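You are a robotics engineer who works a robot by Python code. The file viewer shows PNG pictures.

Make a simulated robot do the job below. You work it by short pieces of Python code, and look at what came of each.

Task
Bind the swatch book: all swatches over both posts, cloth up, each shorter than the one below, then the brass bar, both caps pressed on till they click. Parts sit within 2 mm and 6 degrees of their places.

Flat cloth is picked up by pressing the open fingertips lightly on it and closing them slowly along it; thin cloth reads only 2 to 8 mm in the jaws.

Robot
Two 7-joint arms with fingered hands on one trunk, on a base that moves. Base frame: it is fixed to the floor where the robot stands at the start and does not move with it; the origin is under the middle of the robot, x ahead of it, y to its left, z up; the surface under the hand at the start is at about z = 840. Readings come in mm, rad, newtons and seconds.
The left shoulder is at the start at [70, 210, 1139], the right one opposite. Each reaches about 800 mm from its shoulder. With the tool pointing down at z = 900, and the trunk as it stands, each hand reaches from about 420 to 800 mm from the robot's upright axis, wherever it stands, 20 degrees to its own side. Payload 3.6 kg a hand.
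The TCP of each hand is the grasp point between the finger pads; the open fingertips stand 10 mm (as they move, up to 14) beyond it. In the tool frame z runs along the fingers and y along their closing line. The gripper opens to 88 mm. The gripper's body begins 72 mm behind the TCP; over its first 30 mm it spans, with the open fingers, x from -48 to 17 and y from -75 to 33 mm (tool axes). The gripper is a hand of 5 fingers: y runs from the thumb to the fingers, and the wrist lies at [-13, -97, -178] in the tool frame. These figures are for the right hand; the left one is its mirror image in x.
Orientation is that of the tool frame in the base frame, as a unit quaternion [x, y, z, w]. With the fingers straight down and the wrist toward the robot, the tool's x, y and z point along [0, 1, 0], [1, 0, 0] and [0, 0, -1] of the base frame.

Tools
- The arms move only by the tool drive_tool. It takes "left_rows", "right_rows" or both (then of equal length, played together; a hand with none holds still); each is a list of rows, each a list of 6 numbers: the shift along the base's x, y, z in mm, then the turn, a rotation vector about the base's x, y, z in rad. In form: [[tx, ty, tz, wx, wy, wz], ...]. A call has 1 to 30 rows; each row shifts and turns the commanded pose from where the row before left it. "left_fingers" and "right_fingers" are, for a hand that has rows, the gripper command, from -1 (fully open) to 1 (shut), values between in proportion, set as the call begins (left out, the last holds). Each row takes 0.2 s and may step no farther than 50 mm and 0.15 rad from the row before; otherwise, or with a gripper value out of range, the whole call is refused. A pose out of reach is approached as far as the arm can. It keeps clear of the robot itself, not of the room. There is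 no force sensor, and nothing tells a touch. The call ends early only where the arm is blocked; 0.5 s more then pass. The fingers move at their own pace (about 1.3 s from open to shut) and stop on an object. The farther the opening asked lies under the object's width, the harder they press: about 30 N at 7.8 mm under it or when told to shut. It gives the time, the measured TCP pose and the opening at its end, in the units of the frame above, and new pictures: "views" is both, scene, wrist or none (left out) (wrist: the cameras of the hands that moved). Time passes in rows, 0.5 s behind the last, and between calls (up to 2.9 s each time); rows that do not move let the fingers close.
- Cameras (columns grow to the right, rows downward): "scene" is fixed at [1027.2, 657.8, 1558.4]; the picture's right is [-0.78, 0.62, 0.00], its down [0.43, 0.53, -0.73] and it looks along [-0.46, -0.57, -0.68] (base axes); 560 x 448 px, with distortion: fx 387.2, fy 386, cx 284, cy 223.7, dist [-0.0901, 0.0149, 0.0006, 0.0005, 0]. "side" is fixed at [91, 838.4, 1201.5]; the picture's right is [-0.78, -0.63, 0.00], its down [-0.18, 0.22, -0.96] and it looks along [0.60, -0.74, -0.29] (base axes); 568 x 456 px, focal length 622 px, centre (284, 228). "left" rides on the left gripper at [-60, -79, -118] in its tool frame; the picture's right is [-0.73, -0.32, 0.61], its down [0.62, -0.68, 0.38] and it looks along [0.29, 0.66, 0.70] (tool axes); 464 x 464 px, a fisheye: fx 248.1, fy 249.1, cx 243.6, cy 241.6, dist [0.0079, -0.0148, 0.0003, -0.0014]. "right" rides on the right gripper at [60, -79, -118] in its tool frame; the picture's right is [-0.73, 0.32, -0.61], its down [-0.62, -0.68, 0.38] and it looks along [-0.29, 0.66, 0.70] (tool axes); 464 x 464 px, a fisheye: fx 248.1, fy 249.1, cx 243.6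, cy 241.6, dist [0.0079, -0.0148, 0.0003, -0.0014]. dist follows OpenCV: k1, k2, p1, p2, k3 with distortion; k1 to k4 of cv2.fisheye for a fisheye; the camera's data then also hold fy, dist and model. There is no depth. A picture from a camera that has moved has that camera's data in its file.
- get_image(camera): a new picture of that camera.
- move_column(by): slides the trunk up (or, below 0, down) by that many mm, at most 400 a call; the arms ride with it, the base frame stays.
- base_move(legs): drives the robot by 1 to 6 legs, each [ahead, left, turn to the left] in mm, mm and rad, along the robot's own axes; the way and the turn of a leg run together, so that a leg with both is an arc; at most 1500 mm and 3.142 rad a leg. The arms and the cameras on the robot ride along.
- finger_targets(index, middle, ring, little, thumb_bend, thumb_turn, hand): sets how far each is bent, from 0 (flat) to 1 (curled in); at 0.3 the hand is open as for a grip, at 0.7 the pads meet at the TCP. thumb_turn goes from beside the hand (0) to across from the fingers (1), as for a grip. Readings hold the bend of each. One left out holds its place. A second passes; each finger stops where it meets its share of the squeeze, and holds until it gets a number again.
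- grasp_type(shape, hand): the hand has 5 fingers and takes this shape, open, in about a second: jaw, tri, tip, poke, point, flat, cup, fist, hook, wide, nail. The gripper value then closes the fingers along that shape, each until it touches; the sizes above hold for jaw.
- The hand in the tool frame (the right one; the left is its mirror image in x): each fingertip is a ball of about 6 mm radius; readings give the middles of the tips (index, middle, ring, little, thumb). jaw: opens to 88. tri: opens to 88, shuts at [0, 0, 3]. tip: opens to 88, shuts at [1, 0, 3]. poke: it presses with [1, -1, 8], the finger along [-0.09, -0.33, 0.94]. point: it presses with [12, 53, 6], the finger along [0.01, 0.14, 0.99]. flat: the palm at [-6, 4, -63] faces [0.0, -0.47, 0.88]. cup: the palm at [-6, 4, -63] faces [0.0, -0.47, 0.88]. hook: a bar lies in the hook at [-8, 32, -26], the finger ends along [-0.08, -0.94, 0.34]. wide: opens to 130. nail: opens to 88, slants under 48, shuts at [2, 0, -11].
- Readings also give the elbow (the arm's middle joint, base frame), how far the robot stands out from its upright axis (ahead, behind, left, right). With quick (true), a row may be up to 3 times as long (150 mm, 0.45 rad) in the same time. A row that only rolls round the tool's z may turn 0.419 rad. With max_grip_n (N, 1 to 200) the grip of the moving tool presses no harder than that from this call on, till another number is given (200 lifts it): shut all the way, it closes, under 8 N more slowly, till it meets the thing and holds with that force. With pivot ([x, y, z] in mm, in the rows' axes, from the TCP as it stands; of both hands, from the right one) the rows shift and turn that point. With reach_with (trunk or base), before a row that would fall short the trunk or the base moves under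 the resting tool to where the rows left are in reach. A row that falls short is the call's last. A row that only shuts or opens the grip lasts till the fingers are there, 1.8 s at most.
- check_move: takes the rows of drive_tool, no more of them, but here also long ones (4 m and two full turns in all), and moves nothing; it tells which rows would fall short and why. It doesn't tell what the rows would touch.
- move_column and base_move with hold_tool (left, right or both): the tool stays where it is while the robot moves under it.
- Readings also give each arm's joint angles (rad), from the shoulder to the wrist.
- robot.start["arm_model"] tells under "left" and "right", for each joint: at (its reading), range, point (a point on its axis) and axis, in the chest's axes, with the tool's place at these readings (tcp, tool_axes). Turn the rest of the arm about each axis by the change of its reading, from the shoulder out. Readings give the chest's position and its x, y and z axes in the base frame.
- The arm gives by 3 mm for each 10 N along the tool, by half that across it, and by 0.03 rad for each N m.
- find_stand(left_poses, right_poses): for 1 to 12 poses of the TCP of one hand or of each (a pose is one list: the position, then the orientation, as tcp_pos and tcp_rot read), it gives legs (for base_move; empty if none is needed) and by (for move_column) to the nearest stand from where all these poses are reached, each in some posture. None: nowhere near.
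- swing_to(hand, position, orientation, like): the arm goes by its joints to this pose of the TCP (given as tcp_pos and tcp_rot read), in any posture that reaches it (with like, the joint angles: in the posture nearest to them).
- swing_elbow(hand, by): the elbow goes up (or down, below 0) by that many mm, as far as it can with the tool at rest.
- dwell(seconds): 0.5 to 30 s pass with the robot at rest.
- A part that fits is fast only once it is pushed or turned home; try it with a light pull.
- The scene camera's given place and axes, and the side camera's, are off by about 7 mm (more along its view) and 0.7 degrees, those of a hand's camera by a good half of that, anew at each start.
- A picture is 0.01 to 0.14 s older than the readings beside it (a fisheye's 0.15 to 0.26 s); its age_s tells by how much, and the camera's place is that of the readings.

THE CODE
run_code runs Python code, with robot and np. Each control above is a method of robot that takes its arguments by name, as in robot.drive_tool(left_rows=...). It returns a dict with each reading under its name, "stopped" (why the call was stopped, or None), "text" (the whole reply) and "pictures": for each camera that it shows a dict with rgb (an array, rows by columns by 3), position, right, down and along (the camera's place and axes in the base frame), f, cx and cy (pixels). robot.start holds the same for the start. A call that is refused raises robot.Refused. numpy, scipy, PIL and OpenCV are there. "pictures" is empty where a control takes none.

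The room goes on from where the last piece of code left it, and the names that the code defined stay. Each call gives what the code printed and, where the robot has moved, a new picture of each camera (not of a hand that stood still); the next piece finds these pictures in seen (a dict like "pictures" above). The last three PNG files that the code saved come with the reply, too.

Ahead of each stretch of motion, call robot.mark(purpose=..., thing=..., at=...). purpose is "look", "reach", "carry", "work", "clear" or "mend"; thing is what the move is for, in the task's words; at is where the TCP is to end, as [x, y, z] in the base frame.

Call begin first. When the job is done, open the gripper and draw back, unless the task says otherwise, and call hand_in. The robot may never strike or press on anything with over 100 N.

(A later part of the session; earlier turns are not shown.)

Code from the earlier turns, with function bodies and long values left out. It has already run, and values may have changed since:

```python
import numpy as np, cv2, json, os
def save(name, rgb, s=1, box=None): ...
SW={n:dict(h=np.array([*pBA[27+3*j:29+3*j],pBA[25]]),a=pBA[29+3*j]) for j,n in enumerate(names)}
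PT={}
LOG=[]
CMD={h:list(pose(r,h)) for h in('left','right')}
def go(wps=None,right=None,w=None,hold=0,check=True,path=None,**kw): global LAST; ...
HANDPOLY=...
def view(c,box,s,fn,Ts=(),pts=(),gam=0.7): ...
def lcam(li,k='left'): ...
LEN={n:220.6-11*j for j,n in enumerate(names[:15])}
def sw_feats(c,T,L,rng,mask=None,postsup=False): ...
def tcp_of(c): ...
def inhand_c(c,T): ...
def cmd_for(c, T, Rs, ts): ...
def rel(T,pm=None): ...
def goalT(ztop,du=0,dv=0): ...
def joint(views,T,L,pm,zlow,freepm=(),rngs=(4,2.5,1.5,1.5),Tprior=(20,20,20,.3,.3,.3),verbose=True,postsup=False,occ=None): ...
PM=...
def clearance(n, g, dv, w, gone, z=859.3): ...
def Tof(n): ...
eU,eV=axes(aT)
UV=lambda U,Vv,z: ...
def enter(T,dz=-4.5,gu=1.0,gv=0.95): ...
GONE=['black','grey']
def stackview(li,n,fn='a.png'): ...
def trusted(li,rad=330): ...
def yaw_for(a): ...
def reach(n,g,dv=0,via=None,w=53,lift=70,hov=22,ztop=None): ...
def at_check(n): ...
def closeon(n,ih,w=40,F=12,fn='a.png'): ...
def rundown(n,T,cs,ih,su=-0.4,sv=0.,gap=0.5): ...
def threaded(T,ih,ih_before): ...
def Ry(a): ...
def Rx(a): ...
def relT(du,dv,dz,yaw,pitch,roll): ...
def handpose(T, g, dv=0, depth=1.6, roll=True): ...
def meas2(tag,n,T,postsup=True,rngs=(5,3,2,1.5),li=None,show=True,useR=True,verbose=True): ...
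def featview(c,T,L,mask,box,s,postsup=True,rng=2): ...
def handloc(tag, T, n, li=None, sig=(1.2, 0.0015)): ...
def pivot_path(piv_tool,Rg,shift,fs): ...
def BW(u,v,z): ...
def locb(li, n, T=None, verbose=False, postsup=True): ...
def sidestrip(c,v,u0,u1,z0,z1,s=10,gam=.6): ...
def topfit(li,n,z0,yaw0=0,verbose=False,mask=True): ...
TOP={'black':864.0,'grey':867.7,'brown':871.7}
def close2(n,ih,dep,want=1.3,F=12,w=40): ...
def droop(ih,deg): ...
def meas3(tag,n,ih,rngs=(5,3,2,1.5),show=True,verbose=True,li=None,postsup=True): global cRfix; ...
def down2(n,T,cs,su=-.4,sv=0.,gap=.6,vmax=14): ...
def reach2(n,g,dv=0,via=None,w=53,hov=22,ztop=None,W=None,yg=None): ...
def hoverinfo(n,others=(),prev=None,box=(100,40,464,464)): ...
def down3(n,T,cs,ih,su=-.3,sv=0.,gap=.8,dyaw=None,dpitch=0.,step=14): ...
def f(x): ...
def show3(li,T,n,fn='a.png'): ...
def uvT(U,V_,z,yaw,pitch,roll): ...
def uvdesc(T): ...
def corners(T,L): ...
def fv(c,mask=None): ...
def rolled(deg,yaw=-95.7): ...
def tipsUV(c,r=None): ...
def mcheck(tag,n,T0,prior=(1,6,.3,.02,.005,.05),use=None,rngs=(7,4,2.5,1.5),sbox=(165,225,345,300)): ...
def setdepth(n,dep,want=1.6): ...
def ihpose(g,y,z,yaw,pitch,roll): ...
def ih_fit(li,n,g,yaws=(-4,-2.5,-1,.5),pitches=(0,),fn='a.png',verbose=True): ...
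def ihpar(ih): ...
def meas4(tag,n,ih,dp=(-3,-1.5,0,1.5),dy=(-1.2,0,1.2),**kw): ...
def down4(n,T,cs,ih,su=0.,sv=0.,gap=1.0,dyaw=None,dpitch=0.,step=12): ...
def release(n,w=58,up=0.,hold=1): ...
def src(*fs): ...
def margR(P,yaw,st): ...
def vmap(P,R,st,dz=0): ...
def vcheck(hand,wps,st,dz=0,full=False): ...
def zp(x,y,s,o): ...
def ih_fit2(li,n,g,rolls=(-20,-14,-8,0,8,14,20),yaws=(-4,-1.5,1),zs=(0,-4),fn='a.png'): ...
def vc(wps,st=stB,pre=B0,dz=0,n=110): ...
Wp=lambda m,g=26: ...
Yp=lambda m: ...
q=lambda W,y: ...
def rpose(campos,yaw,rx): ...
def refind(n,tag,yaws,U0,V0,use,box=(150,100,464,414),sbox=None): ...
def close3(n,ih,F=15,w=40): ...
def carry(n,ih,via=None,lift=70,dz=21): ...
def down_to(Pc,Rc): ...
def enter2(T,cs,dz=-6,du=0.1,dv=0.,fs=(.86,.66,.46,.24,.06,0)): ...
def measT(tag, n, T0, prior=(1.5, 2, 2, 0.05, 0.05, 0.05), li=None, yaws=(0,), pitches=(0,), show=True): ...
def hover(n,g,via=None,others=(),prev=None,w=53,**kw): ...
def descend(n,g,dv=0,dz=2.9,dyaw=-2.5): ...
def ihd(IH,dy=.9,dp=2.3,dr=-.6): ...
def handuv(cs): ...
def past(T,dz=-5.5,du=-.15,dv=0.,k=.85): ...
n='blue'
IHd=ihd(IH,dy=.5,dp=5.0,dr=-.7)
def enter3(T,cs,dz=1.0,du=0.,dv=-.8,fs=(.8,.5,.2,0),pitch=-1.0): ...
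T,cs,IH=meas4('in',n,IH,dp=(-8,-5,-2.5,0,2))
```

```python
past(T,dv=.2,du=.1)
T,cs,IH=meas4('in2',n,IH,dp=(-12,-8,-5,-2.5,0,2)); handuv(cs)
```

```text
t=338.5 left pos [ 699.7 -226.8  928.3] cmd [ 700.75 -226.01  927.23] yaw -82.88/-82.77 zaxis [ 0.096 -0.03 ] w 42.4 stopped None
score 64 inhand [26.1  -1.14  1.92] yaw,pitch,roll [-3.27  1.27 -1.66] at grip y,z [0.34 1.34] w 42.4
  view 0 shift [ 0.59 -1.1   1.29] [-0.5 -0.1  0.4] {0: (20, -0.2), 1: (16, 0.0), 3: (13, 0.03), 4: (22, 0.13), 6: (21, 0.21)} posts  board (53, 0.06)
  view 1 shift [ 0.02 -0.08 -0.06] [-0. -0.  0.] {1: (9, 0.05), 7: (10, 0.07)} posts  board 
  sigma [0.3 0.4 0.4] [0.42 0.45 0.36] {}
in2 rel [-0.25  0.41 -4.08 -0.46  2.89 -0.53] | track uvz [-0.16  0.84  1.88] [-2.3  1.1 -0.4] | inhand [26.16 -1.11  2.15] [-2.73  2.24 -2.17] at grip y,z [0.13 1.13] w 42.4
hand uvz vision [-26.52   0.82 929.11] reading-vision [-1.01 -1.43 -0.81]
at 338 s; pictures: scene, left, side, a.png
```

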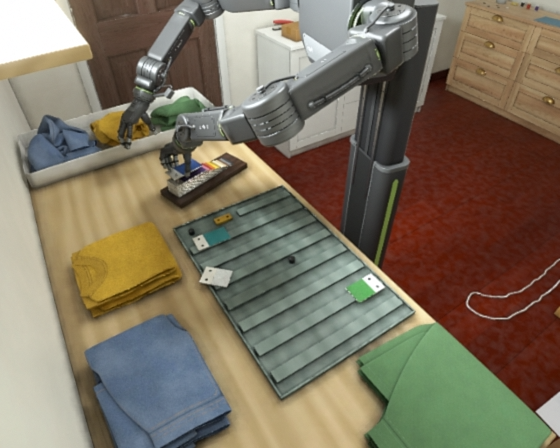

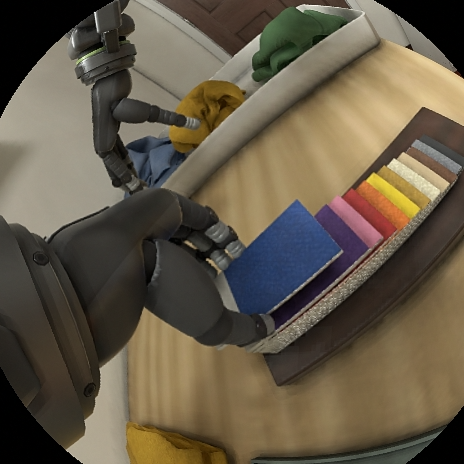

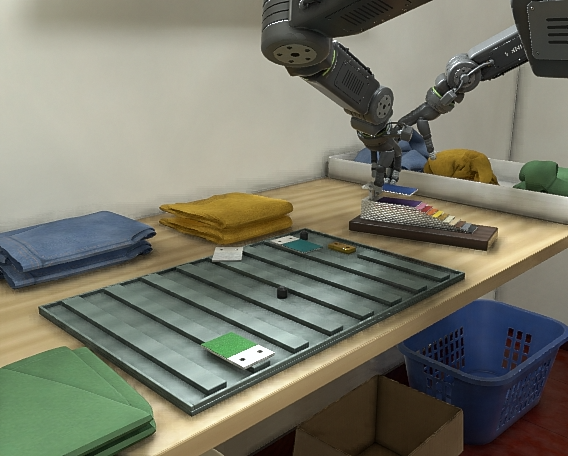

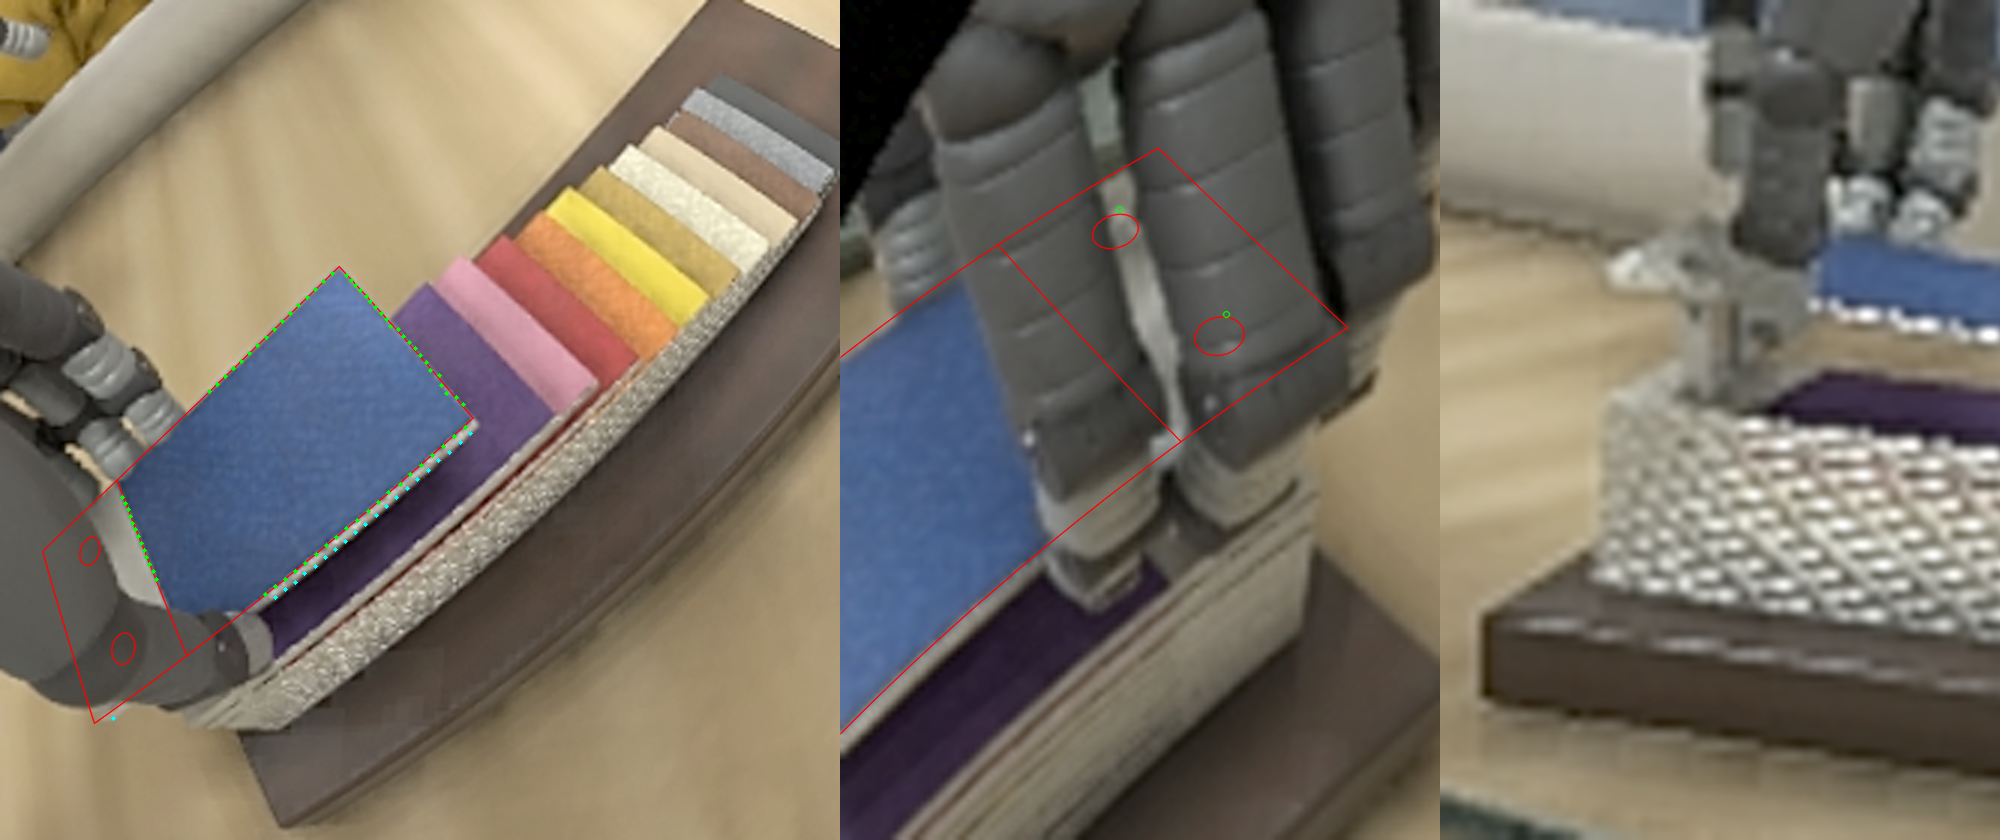

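```python
down4(n,T,cs,IH,su=0.1,sv=-.3,gap=1.0,dyaw=0.4,dpitch=3.5,step=9)
T,cs,IH=meas4('down',n,IH,dp=(-9,-6,-3,0,2))
```

```text
down by 19.1
t=339.7 left pos [ 701.2 -225.1  911.1] cmd [ 700.97 -226.46  909.78] yaw -82.23/-82.22 zaxis [ 0.035 -0.038] w 42.4 stopped None
score 64 inhand [25.7  -1.47  2.32] yaw,pitch,roll [-3.72  2.36 -1.93] at grip y,z [0.2  1.27] w 42.4
  view 0 shift [ 1.38 -1.01 -0.26] [-0.3 -0.2  0.4] {0: (20, -0.22), 1: (16, 0.01), 3: (13, -0.01), 4: (22, -0.06), 6: (22, 0.21)} posts  board (52, 0.06)
  view 1 shift [ 0.01 -0.04 -0.01] [-0. -0.  0.] {0: (1, 1.1), 1: (11, 0.07), 7: (12, 0.03)} posts  board 
  sigma [0.3  0.39 0.38] [0.41 0.42 0.32] {}
down rel [ -0.    -0.52 -23.88   0.57  -1.29  -0.26] | track uvz [ 0.41 -0.13  1.47] [ 2.7  2.8 -1.2] | inhand [25.71 -1.45  2.43] [-3.44  2.84 -2.16] at grip y,z [0.09 1.15] w 42.4
at 340 s; pictures: scene, left, side, a.png
```

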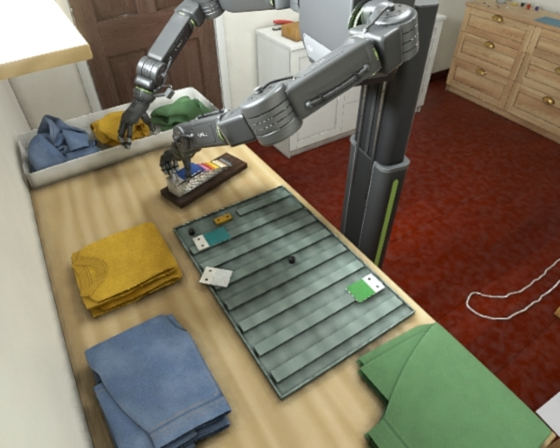

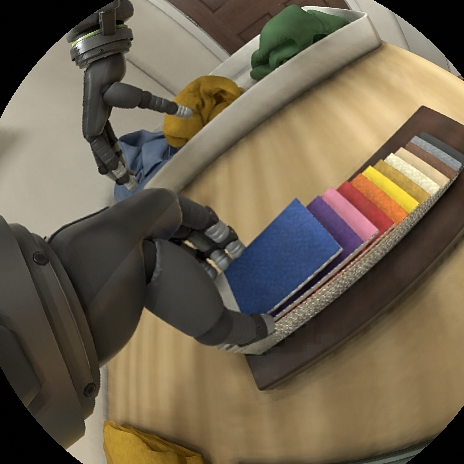

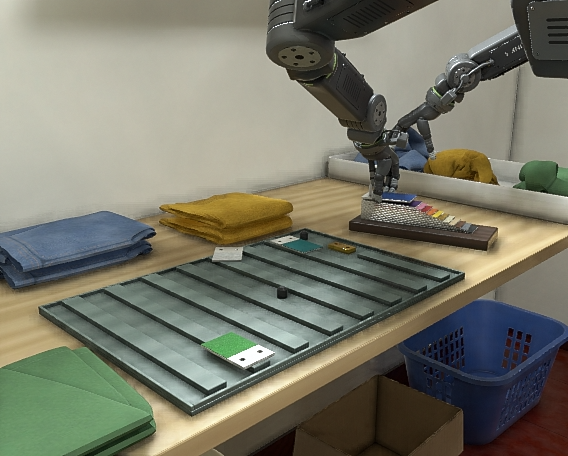

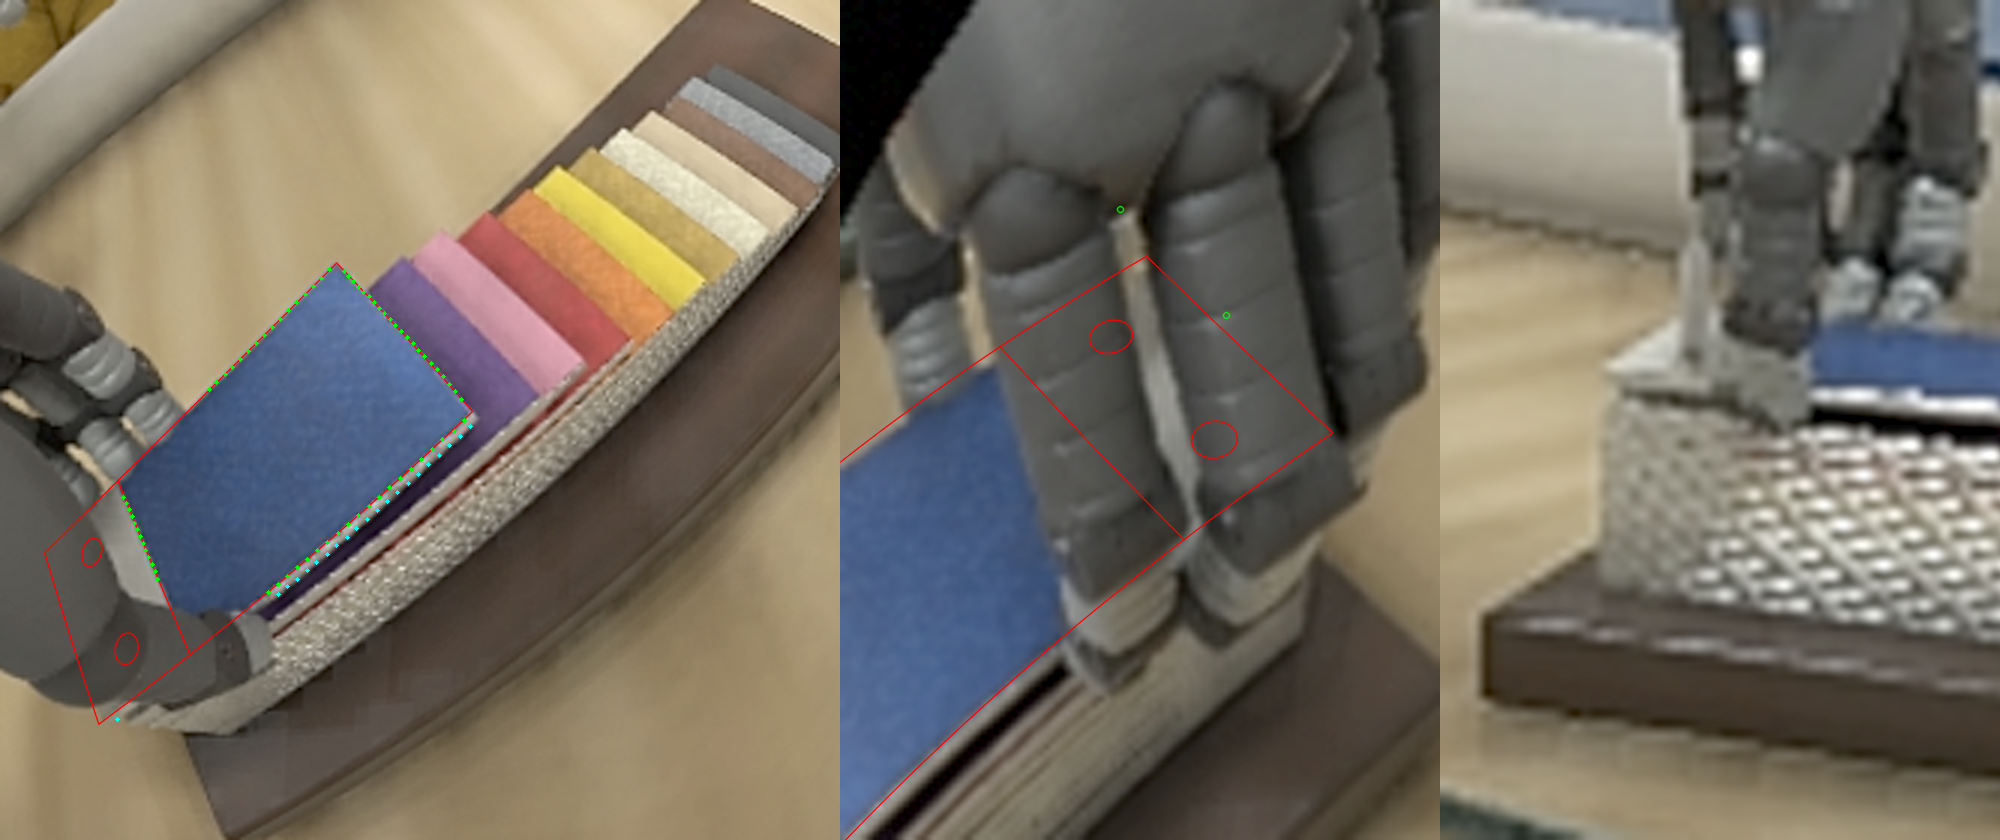

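```python
release('blue',hold=2); li=len(LOG)-1
T,cs=locb(li,'blue',goalT(TOP['blue']))
print(uvdesc(Tof('teal')),clearance('teal',29,0,54,GONE),PT['cap1']@eU,PT['cap1']@eV)
```

```text
t=341.3 left pos [ 701.4 -225.1  911. ] cmd [ 700.97 -226.46  909.78] yaw -82.23/-82.22 zaxis [ 0.035 -0.038] w 58.3 stopped None
top [  0.46  -1.35 -29.89   0.26   0.25  -0.02] hand uvz [-25.41  -0.96 910.57] track [ 0.88 -0.3   0.79]
[771.54  75.5  856.6   -2.36   0.     0.  ] ([(30.8, 'cap1'), (19.8, 'cap1'), (10.6, 'cap1'), (62.3, 'white')], 'own', 2.6, 2.6) 774.6052877121326 21.02436341961606
at 341 s; pictures: scene, left, side, a.png
```

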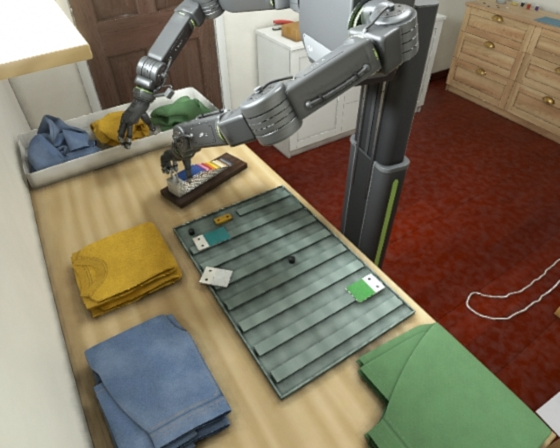

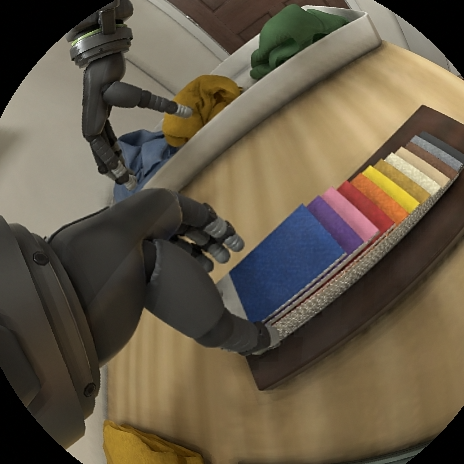

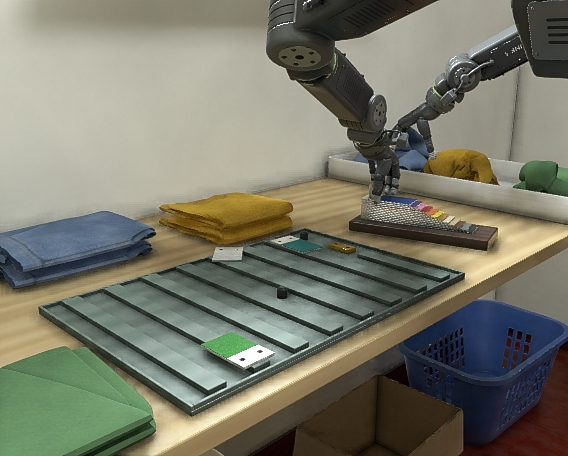

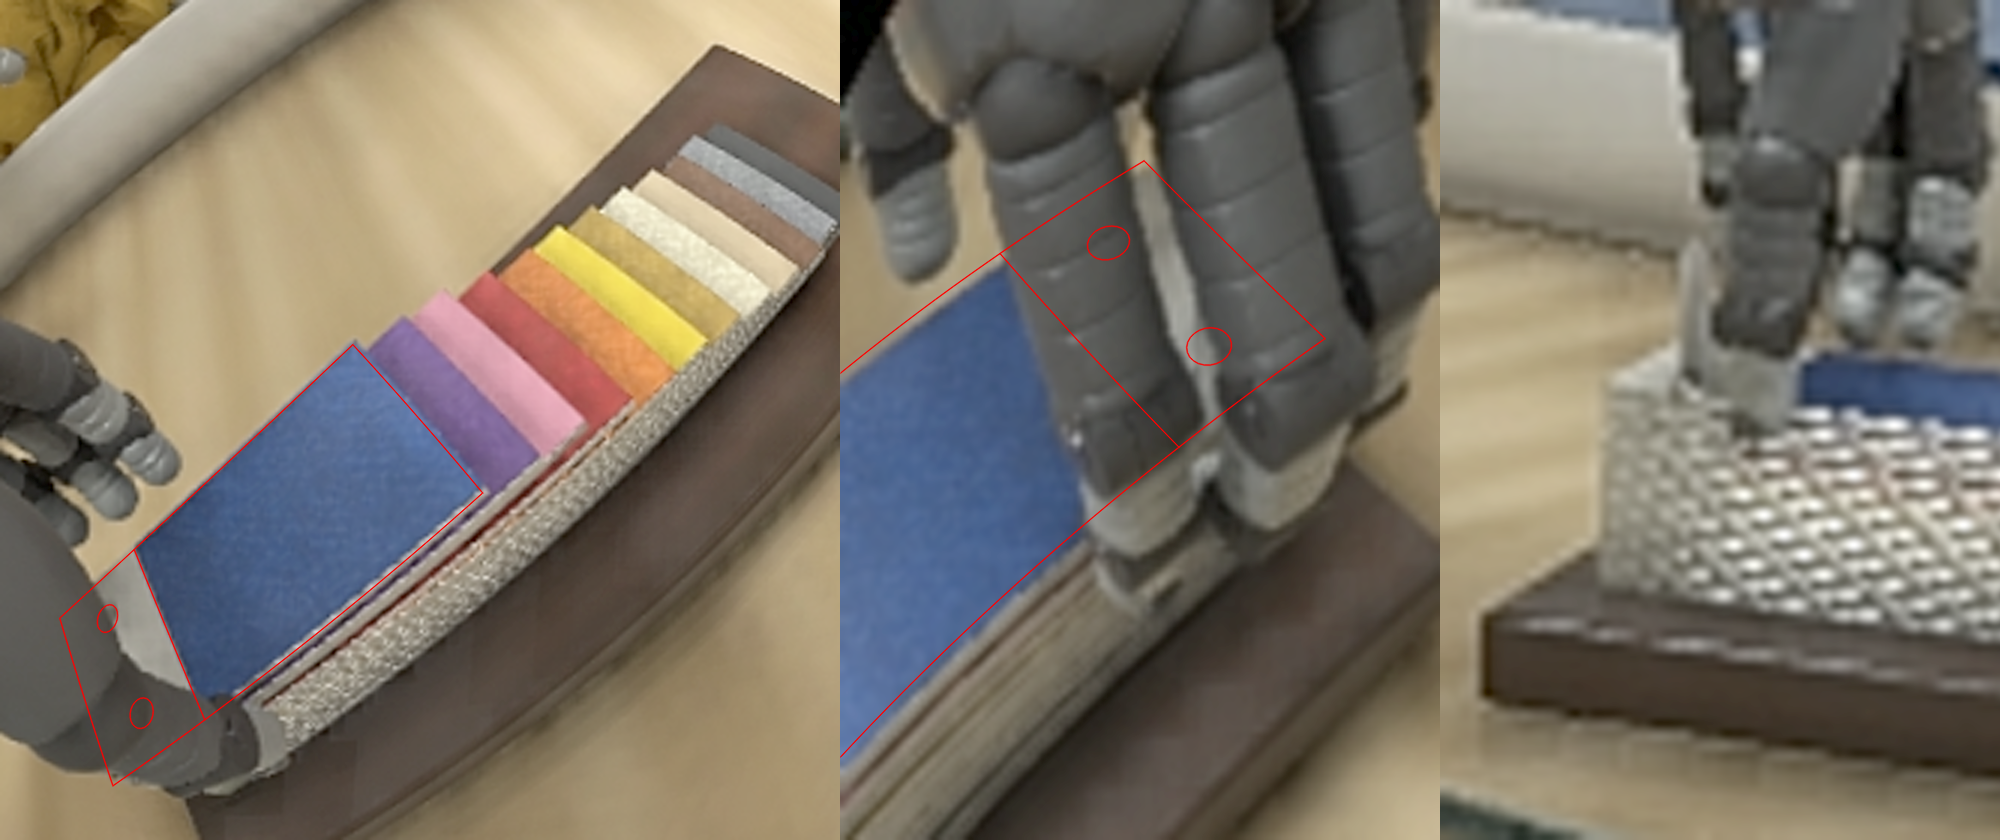

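```python
n='teal'
c,T=hover(n,29,others=['white'],prev='blue',yg=yaw_for(SW[n]['a'])-2.5,dv=6,w=66)
print(tipsUV(c),uvdesc(T))
view(c,(200,180,380,380),6,'c.png',[(T,LEN[n])],[UV(U,Vv,853.3) for U in (660,680,700,720) for Vv in (74,99.6)])
```

```text
13
t=344.9 left pos [744.6  10.9 879.7] cmd [747.35   8.5  879.4 ] yaw -100.44/-100.56 zaxis [ 0.002 -0.   ] w 66.2 stopped None
  cam shift [ 0.94  1.02 -0.38] [0.1 0.3 0.6] n 47 med px 0.15
teal holes [775.22  -2.04 856.6 ] yaw -8.75 pitch(head up) 0.00 roll(left up) 0.00 [ 0.   -0.54 -0.01] track [-0.73  3.59 -0.12]
blue top 903.10 [  0.18  -0.5  -30.29   0.54   0.02   0.07]
[[733.4, 47.9, 876.5], [747.6, 47.0, 877.0], [762.0, 45.2, 879.3], [773.9, 43.8, 891.4], [745.1, 125.8, 876.2]] [771.59  74.96 856.6   -3.05   0.     0.  ]
at 345 s; pictures: scene, left, side, a.png, b.png, c.png
```

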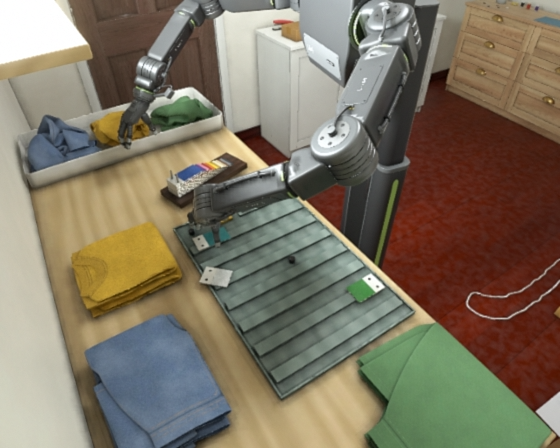

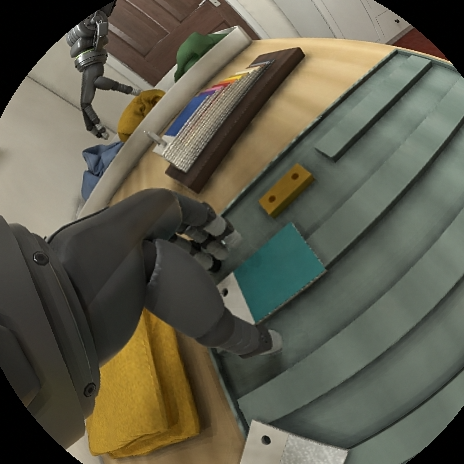

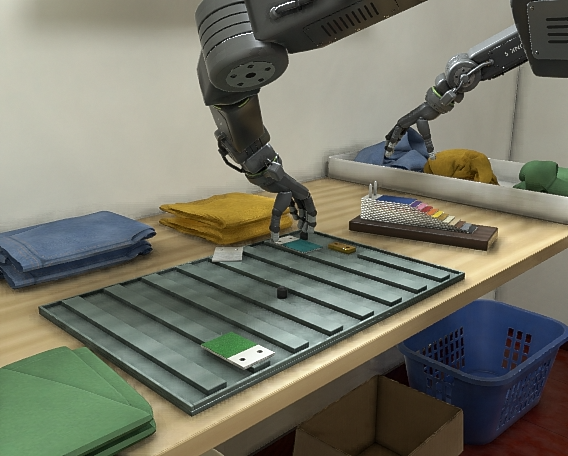

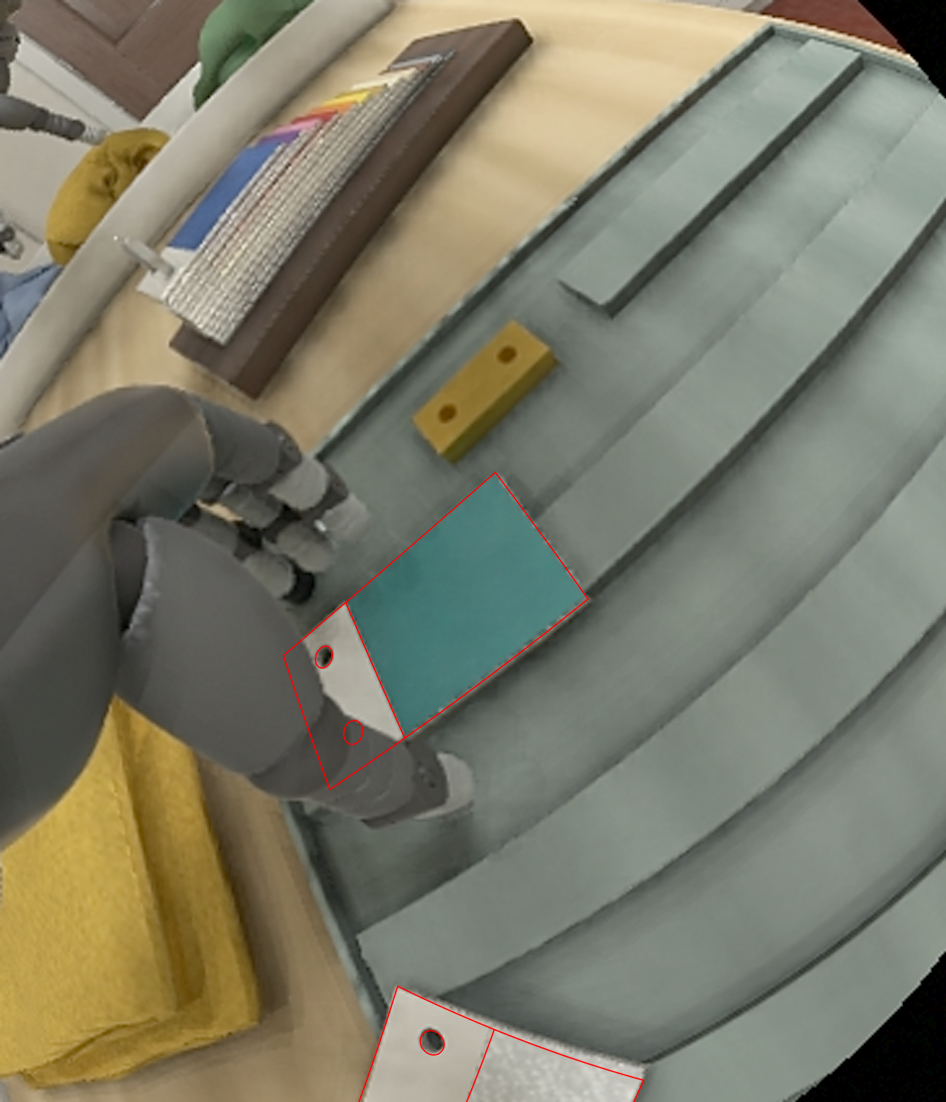

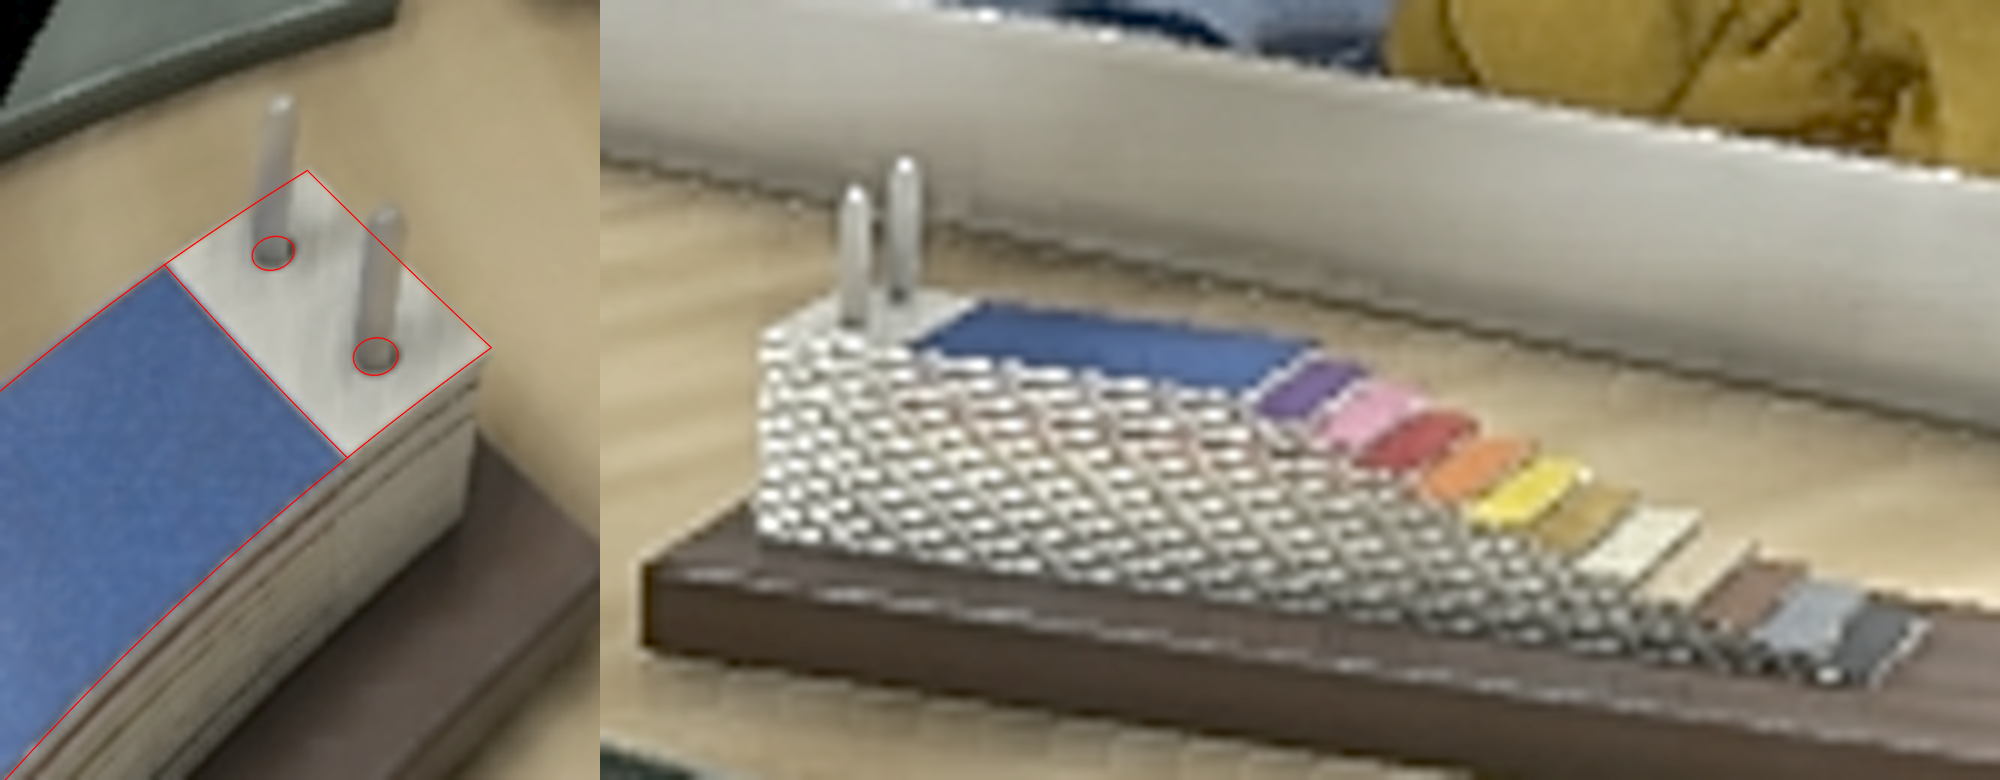

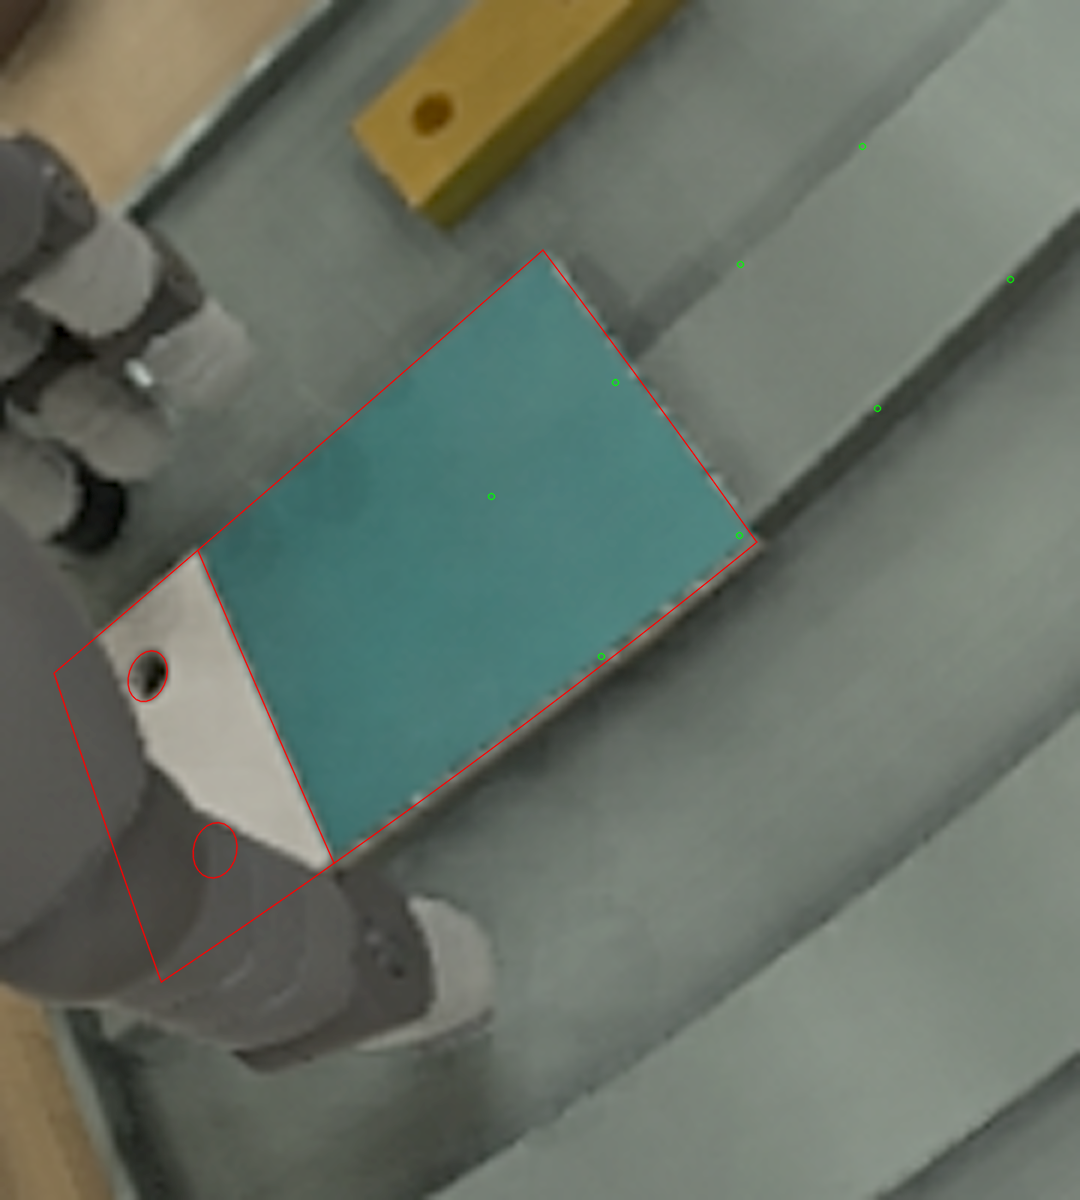

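```python
TOP['blue']=903.4
IH,dep=descend(n,29,dv=5.8,dz=2.8); print(ihpar(IH))
```

```text
t=346.1 left pos [746.2   5.5 859.7] cmd [748.17   4.51 858.92] yaw -101.36/-101.31 zaxis [-0.    -0.002] w 66.2 stopped None
  cam shift [-0.06 -0.37  0.34] [-0.  0.  0.] n 10 med px 0.09
   at: depth 2.46 reading depth 3.10 inhand [31.29  1.52  2.44] moved [0.06 0.42 0.01]
[-2.97  -0.047 -0.092]
at 346 s; pictures: scene, left, side, a.png
```

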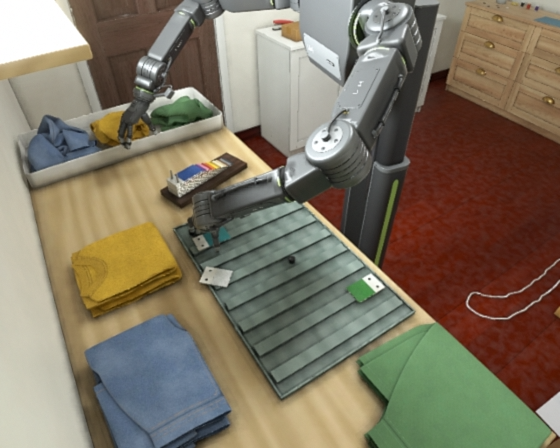

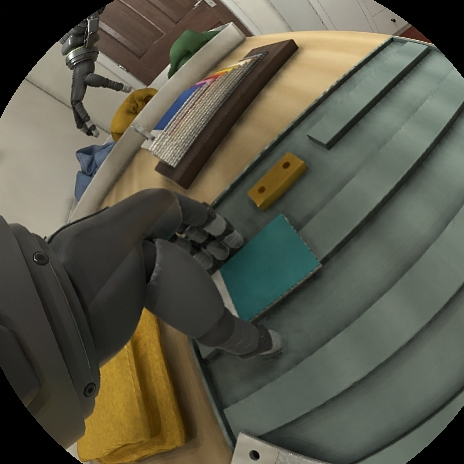

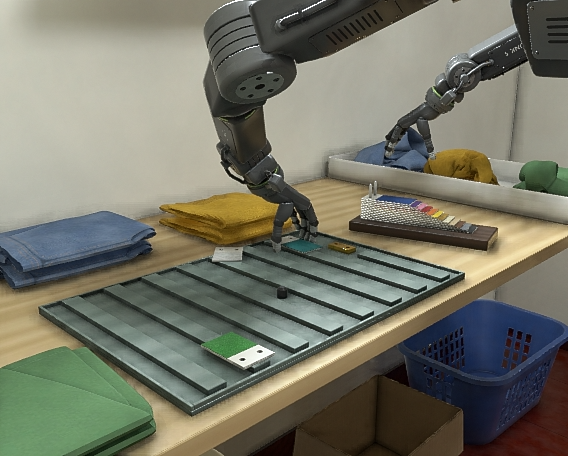

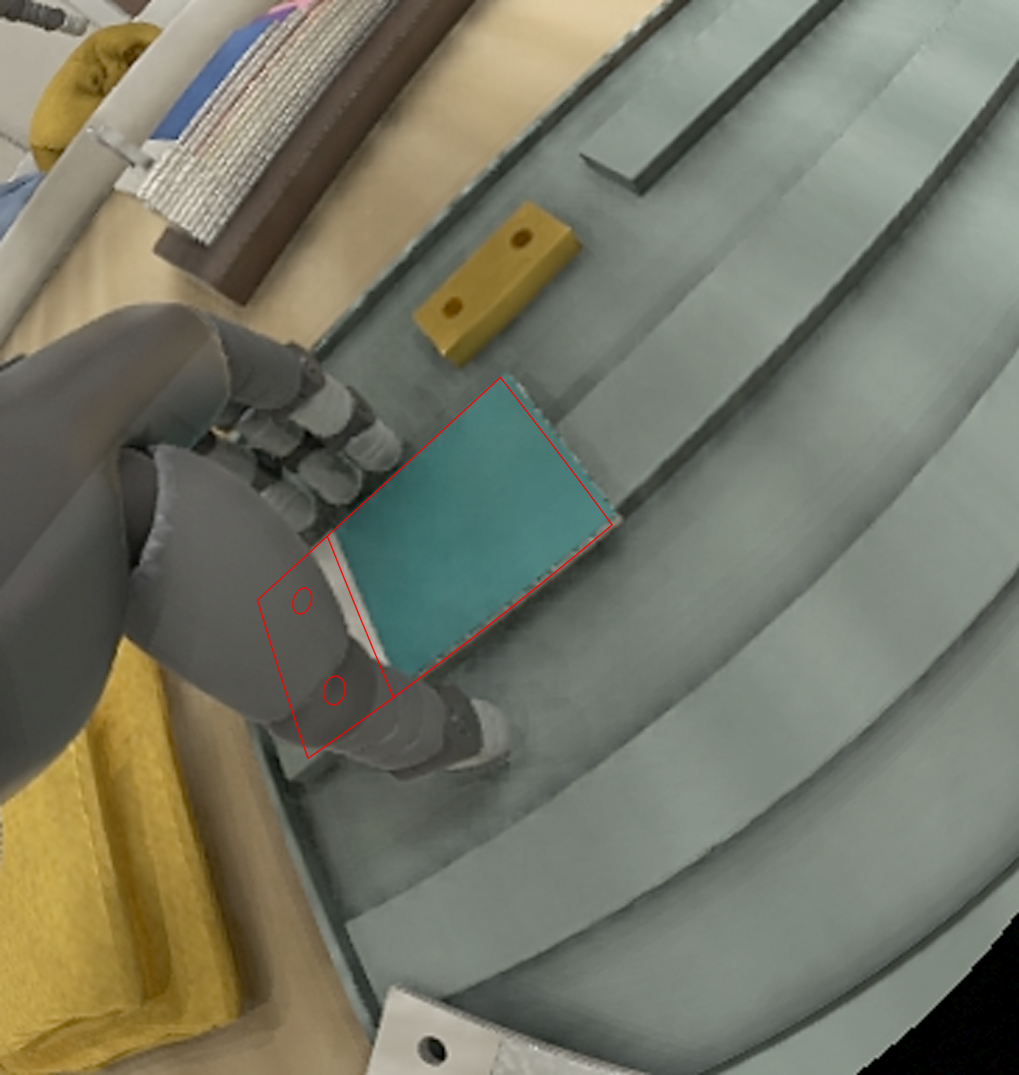

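```python
li=len(LOG)-1
def ih_free(li,n,ih0,dxs=(-2.5,0,2.5),dys=(-2,0,2),dzs=(0,),fn='a.png',prior=(2,2,2,.02,.02,.02)):
    c=lcam(li); P,R=tcp_of(c); out=[]
    for dx in dxs:
      for dy in dys:
        for dz in dzs:
            T,_,_=joint([fv(c,HANDPOLY)],(R@ih0[0],P+R@(ih0[1]+[dx,dy,dz])),LEN[n],PM,0,rngs=(4,2.5,1.5),Tprior=prior,postsup=True,verbose=False)
            F=sw_feats(c,T,LEN[n],2,HANDPOLY,True); res=((c.proj(F['P']@T[0].T+T[1])-F['m'])*F['n']).sum(1); k=np.isin(F['tag'],(1,3,4,6)); out.append((np.exp(-(res[k]/.45)**2).sum(),T))
    out.sort(key=lambda x:-x[0]); T=out[0][1]; ih=inhand_c(c,T)
    print('score %.0f'%out[0][0],'inhand',ih[1].round(2),'ypr',ihpar(ih).round(2),'at grip y,z',(ih[1]-ih[1][0]*ih[0][:,0])[1:].round(2))
    if fn: save(fn,featview(c,T,LEN[n],HANDPOLY,(190,180,370,380),6))
    return ih
IH=ih_free(li,n,IH)
```

```text
score 43 inhand [29.72  3.39  3.5 ] ypr [-2.96 -0.42 -1.19] at grip y,z [4.93 3.72]
at 346 s; pictures: a.png
```

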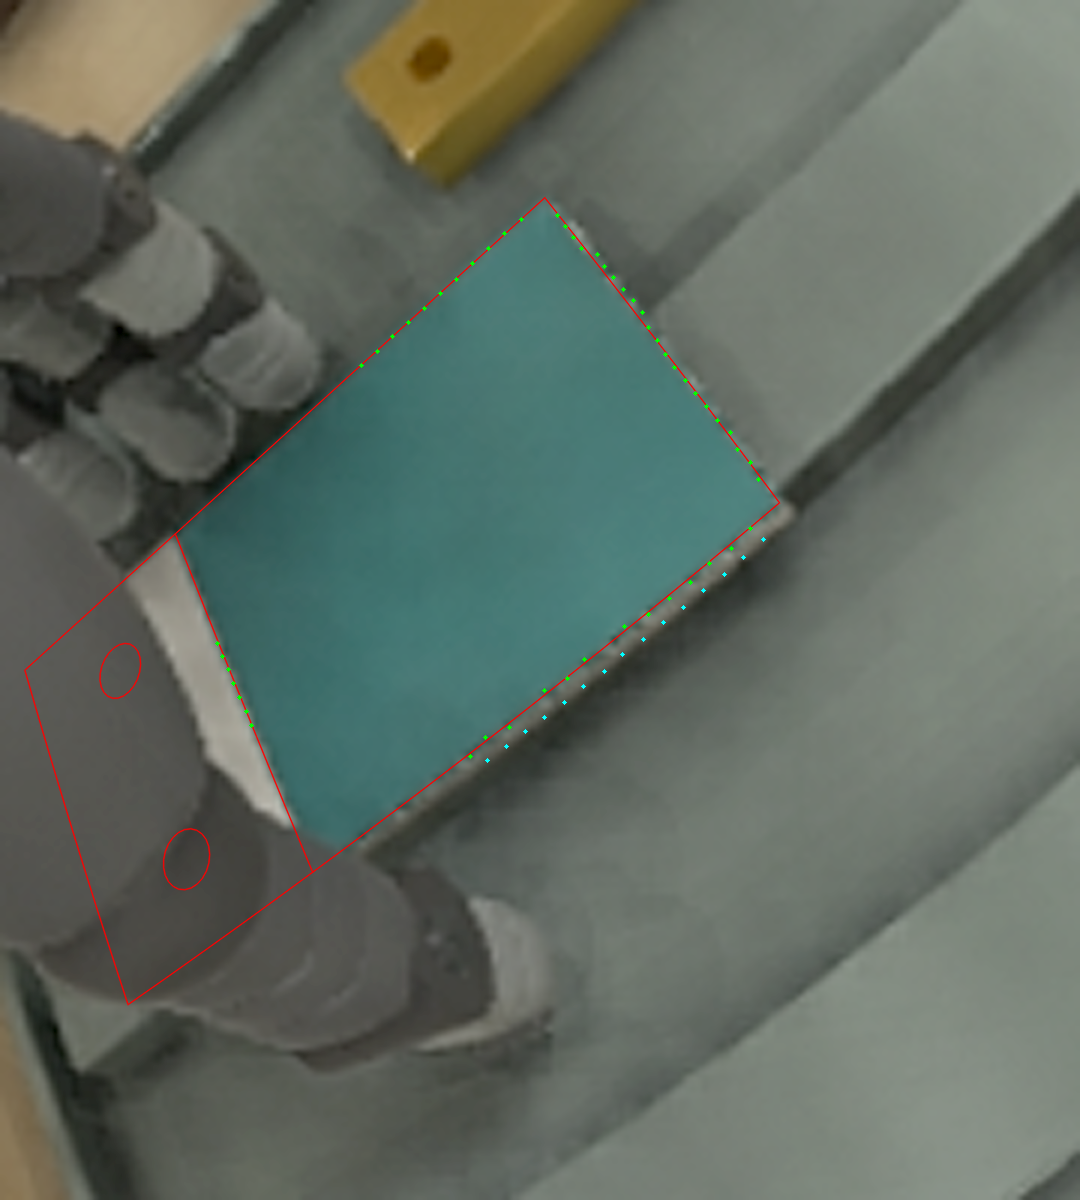

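```python
IH=close3(n,IH)
```

```text
t=347.8 left pos [746.3   5.5 859.6] cmd [748.17   4.51 858.92] yaw -101.25/-101.31 zaxis [-0.    -0.002] w 41.9 stopped None
[[-4.9, 27.8, 3.5], [8.9, 29.5, 2.7], [22.7, 27.3, -1.0], [35.7, 23.4, -9.5], [0.7, -28.3, 2.9]]
score 39 inhand [29.76 -0.96  1.74] yaw,pitch,roll [-3.24  0.02 -1.78] at grip y,z [0.73 1.72] w 41.9
at 348 s; pictures: scene, left, side, a.png
```

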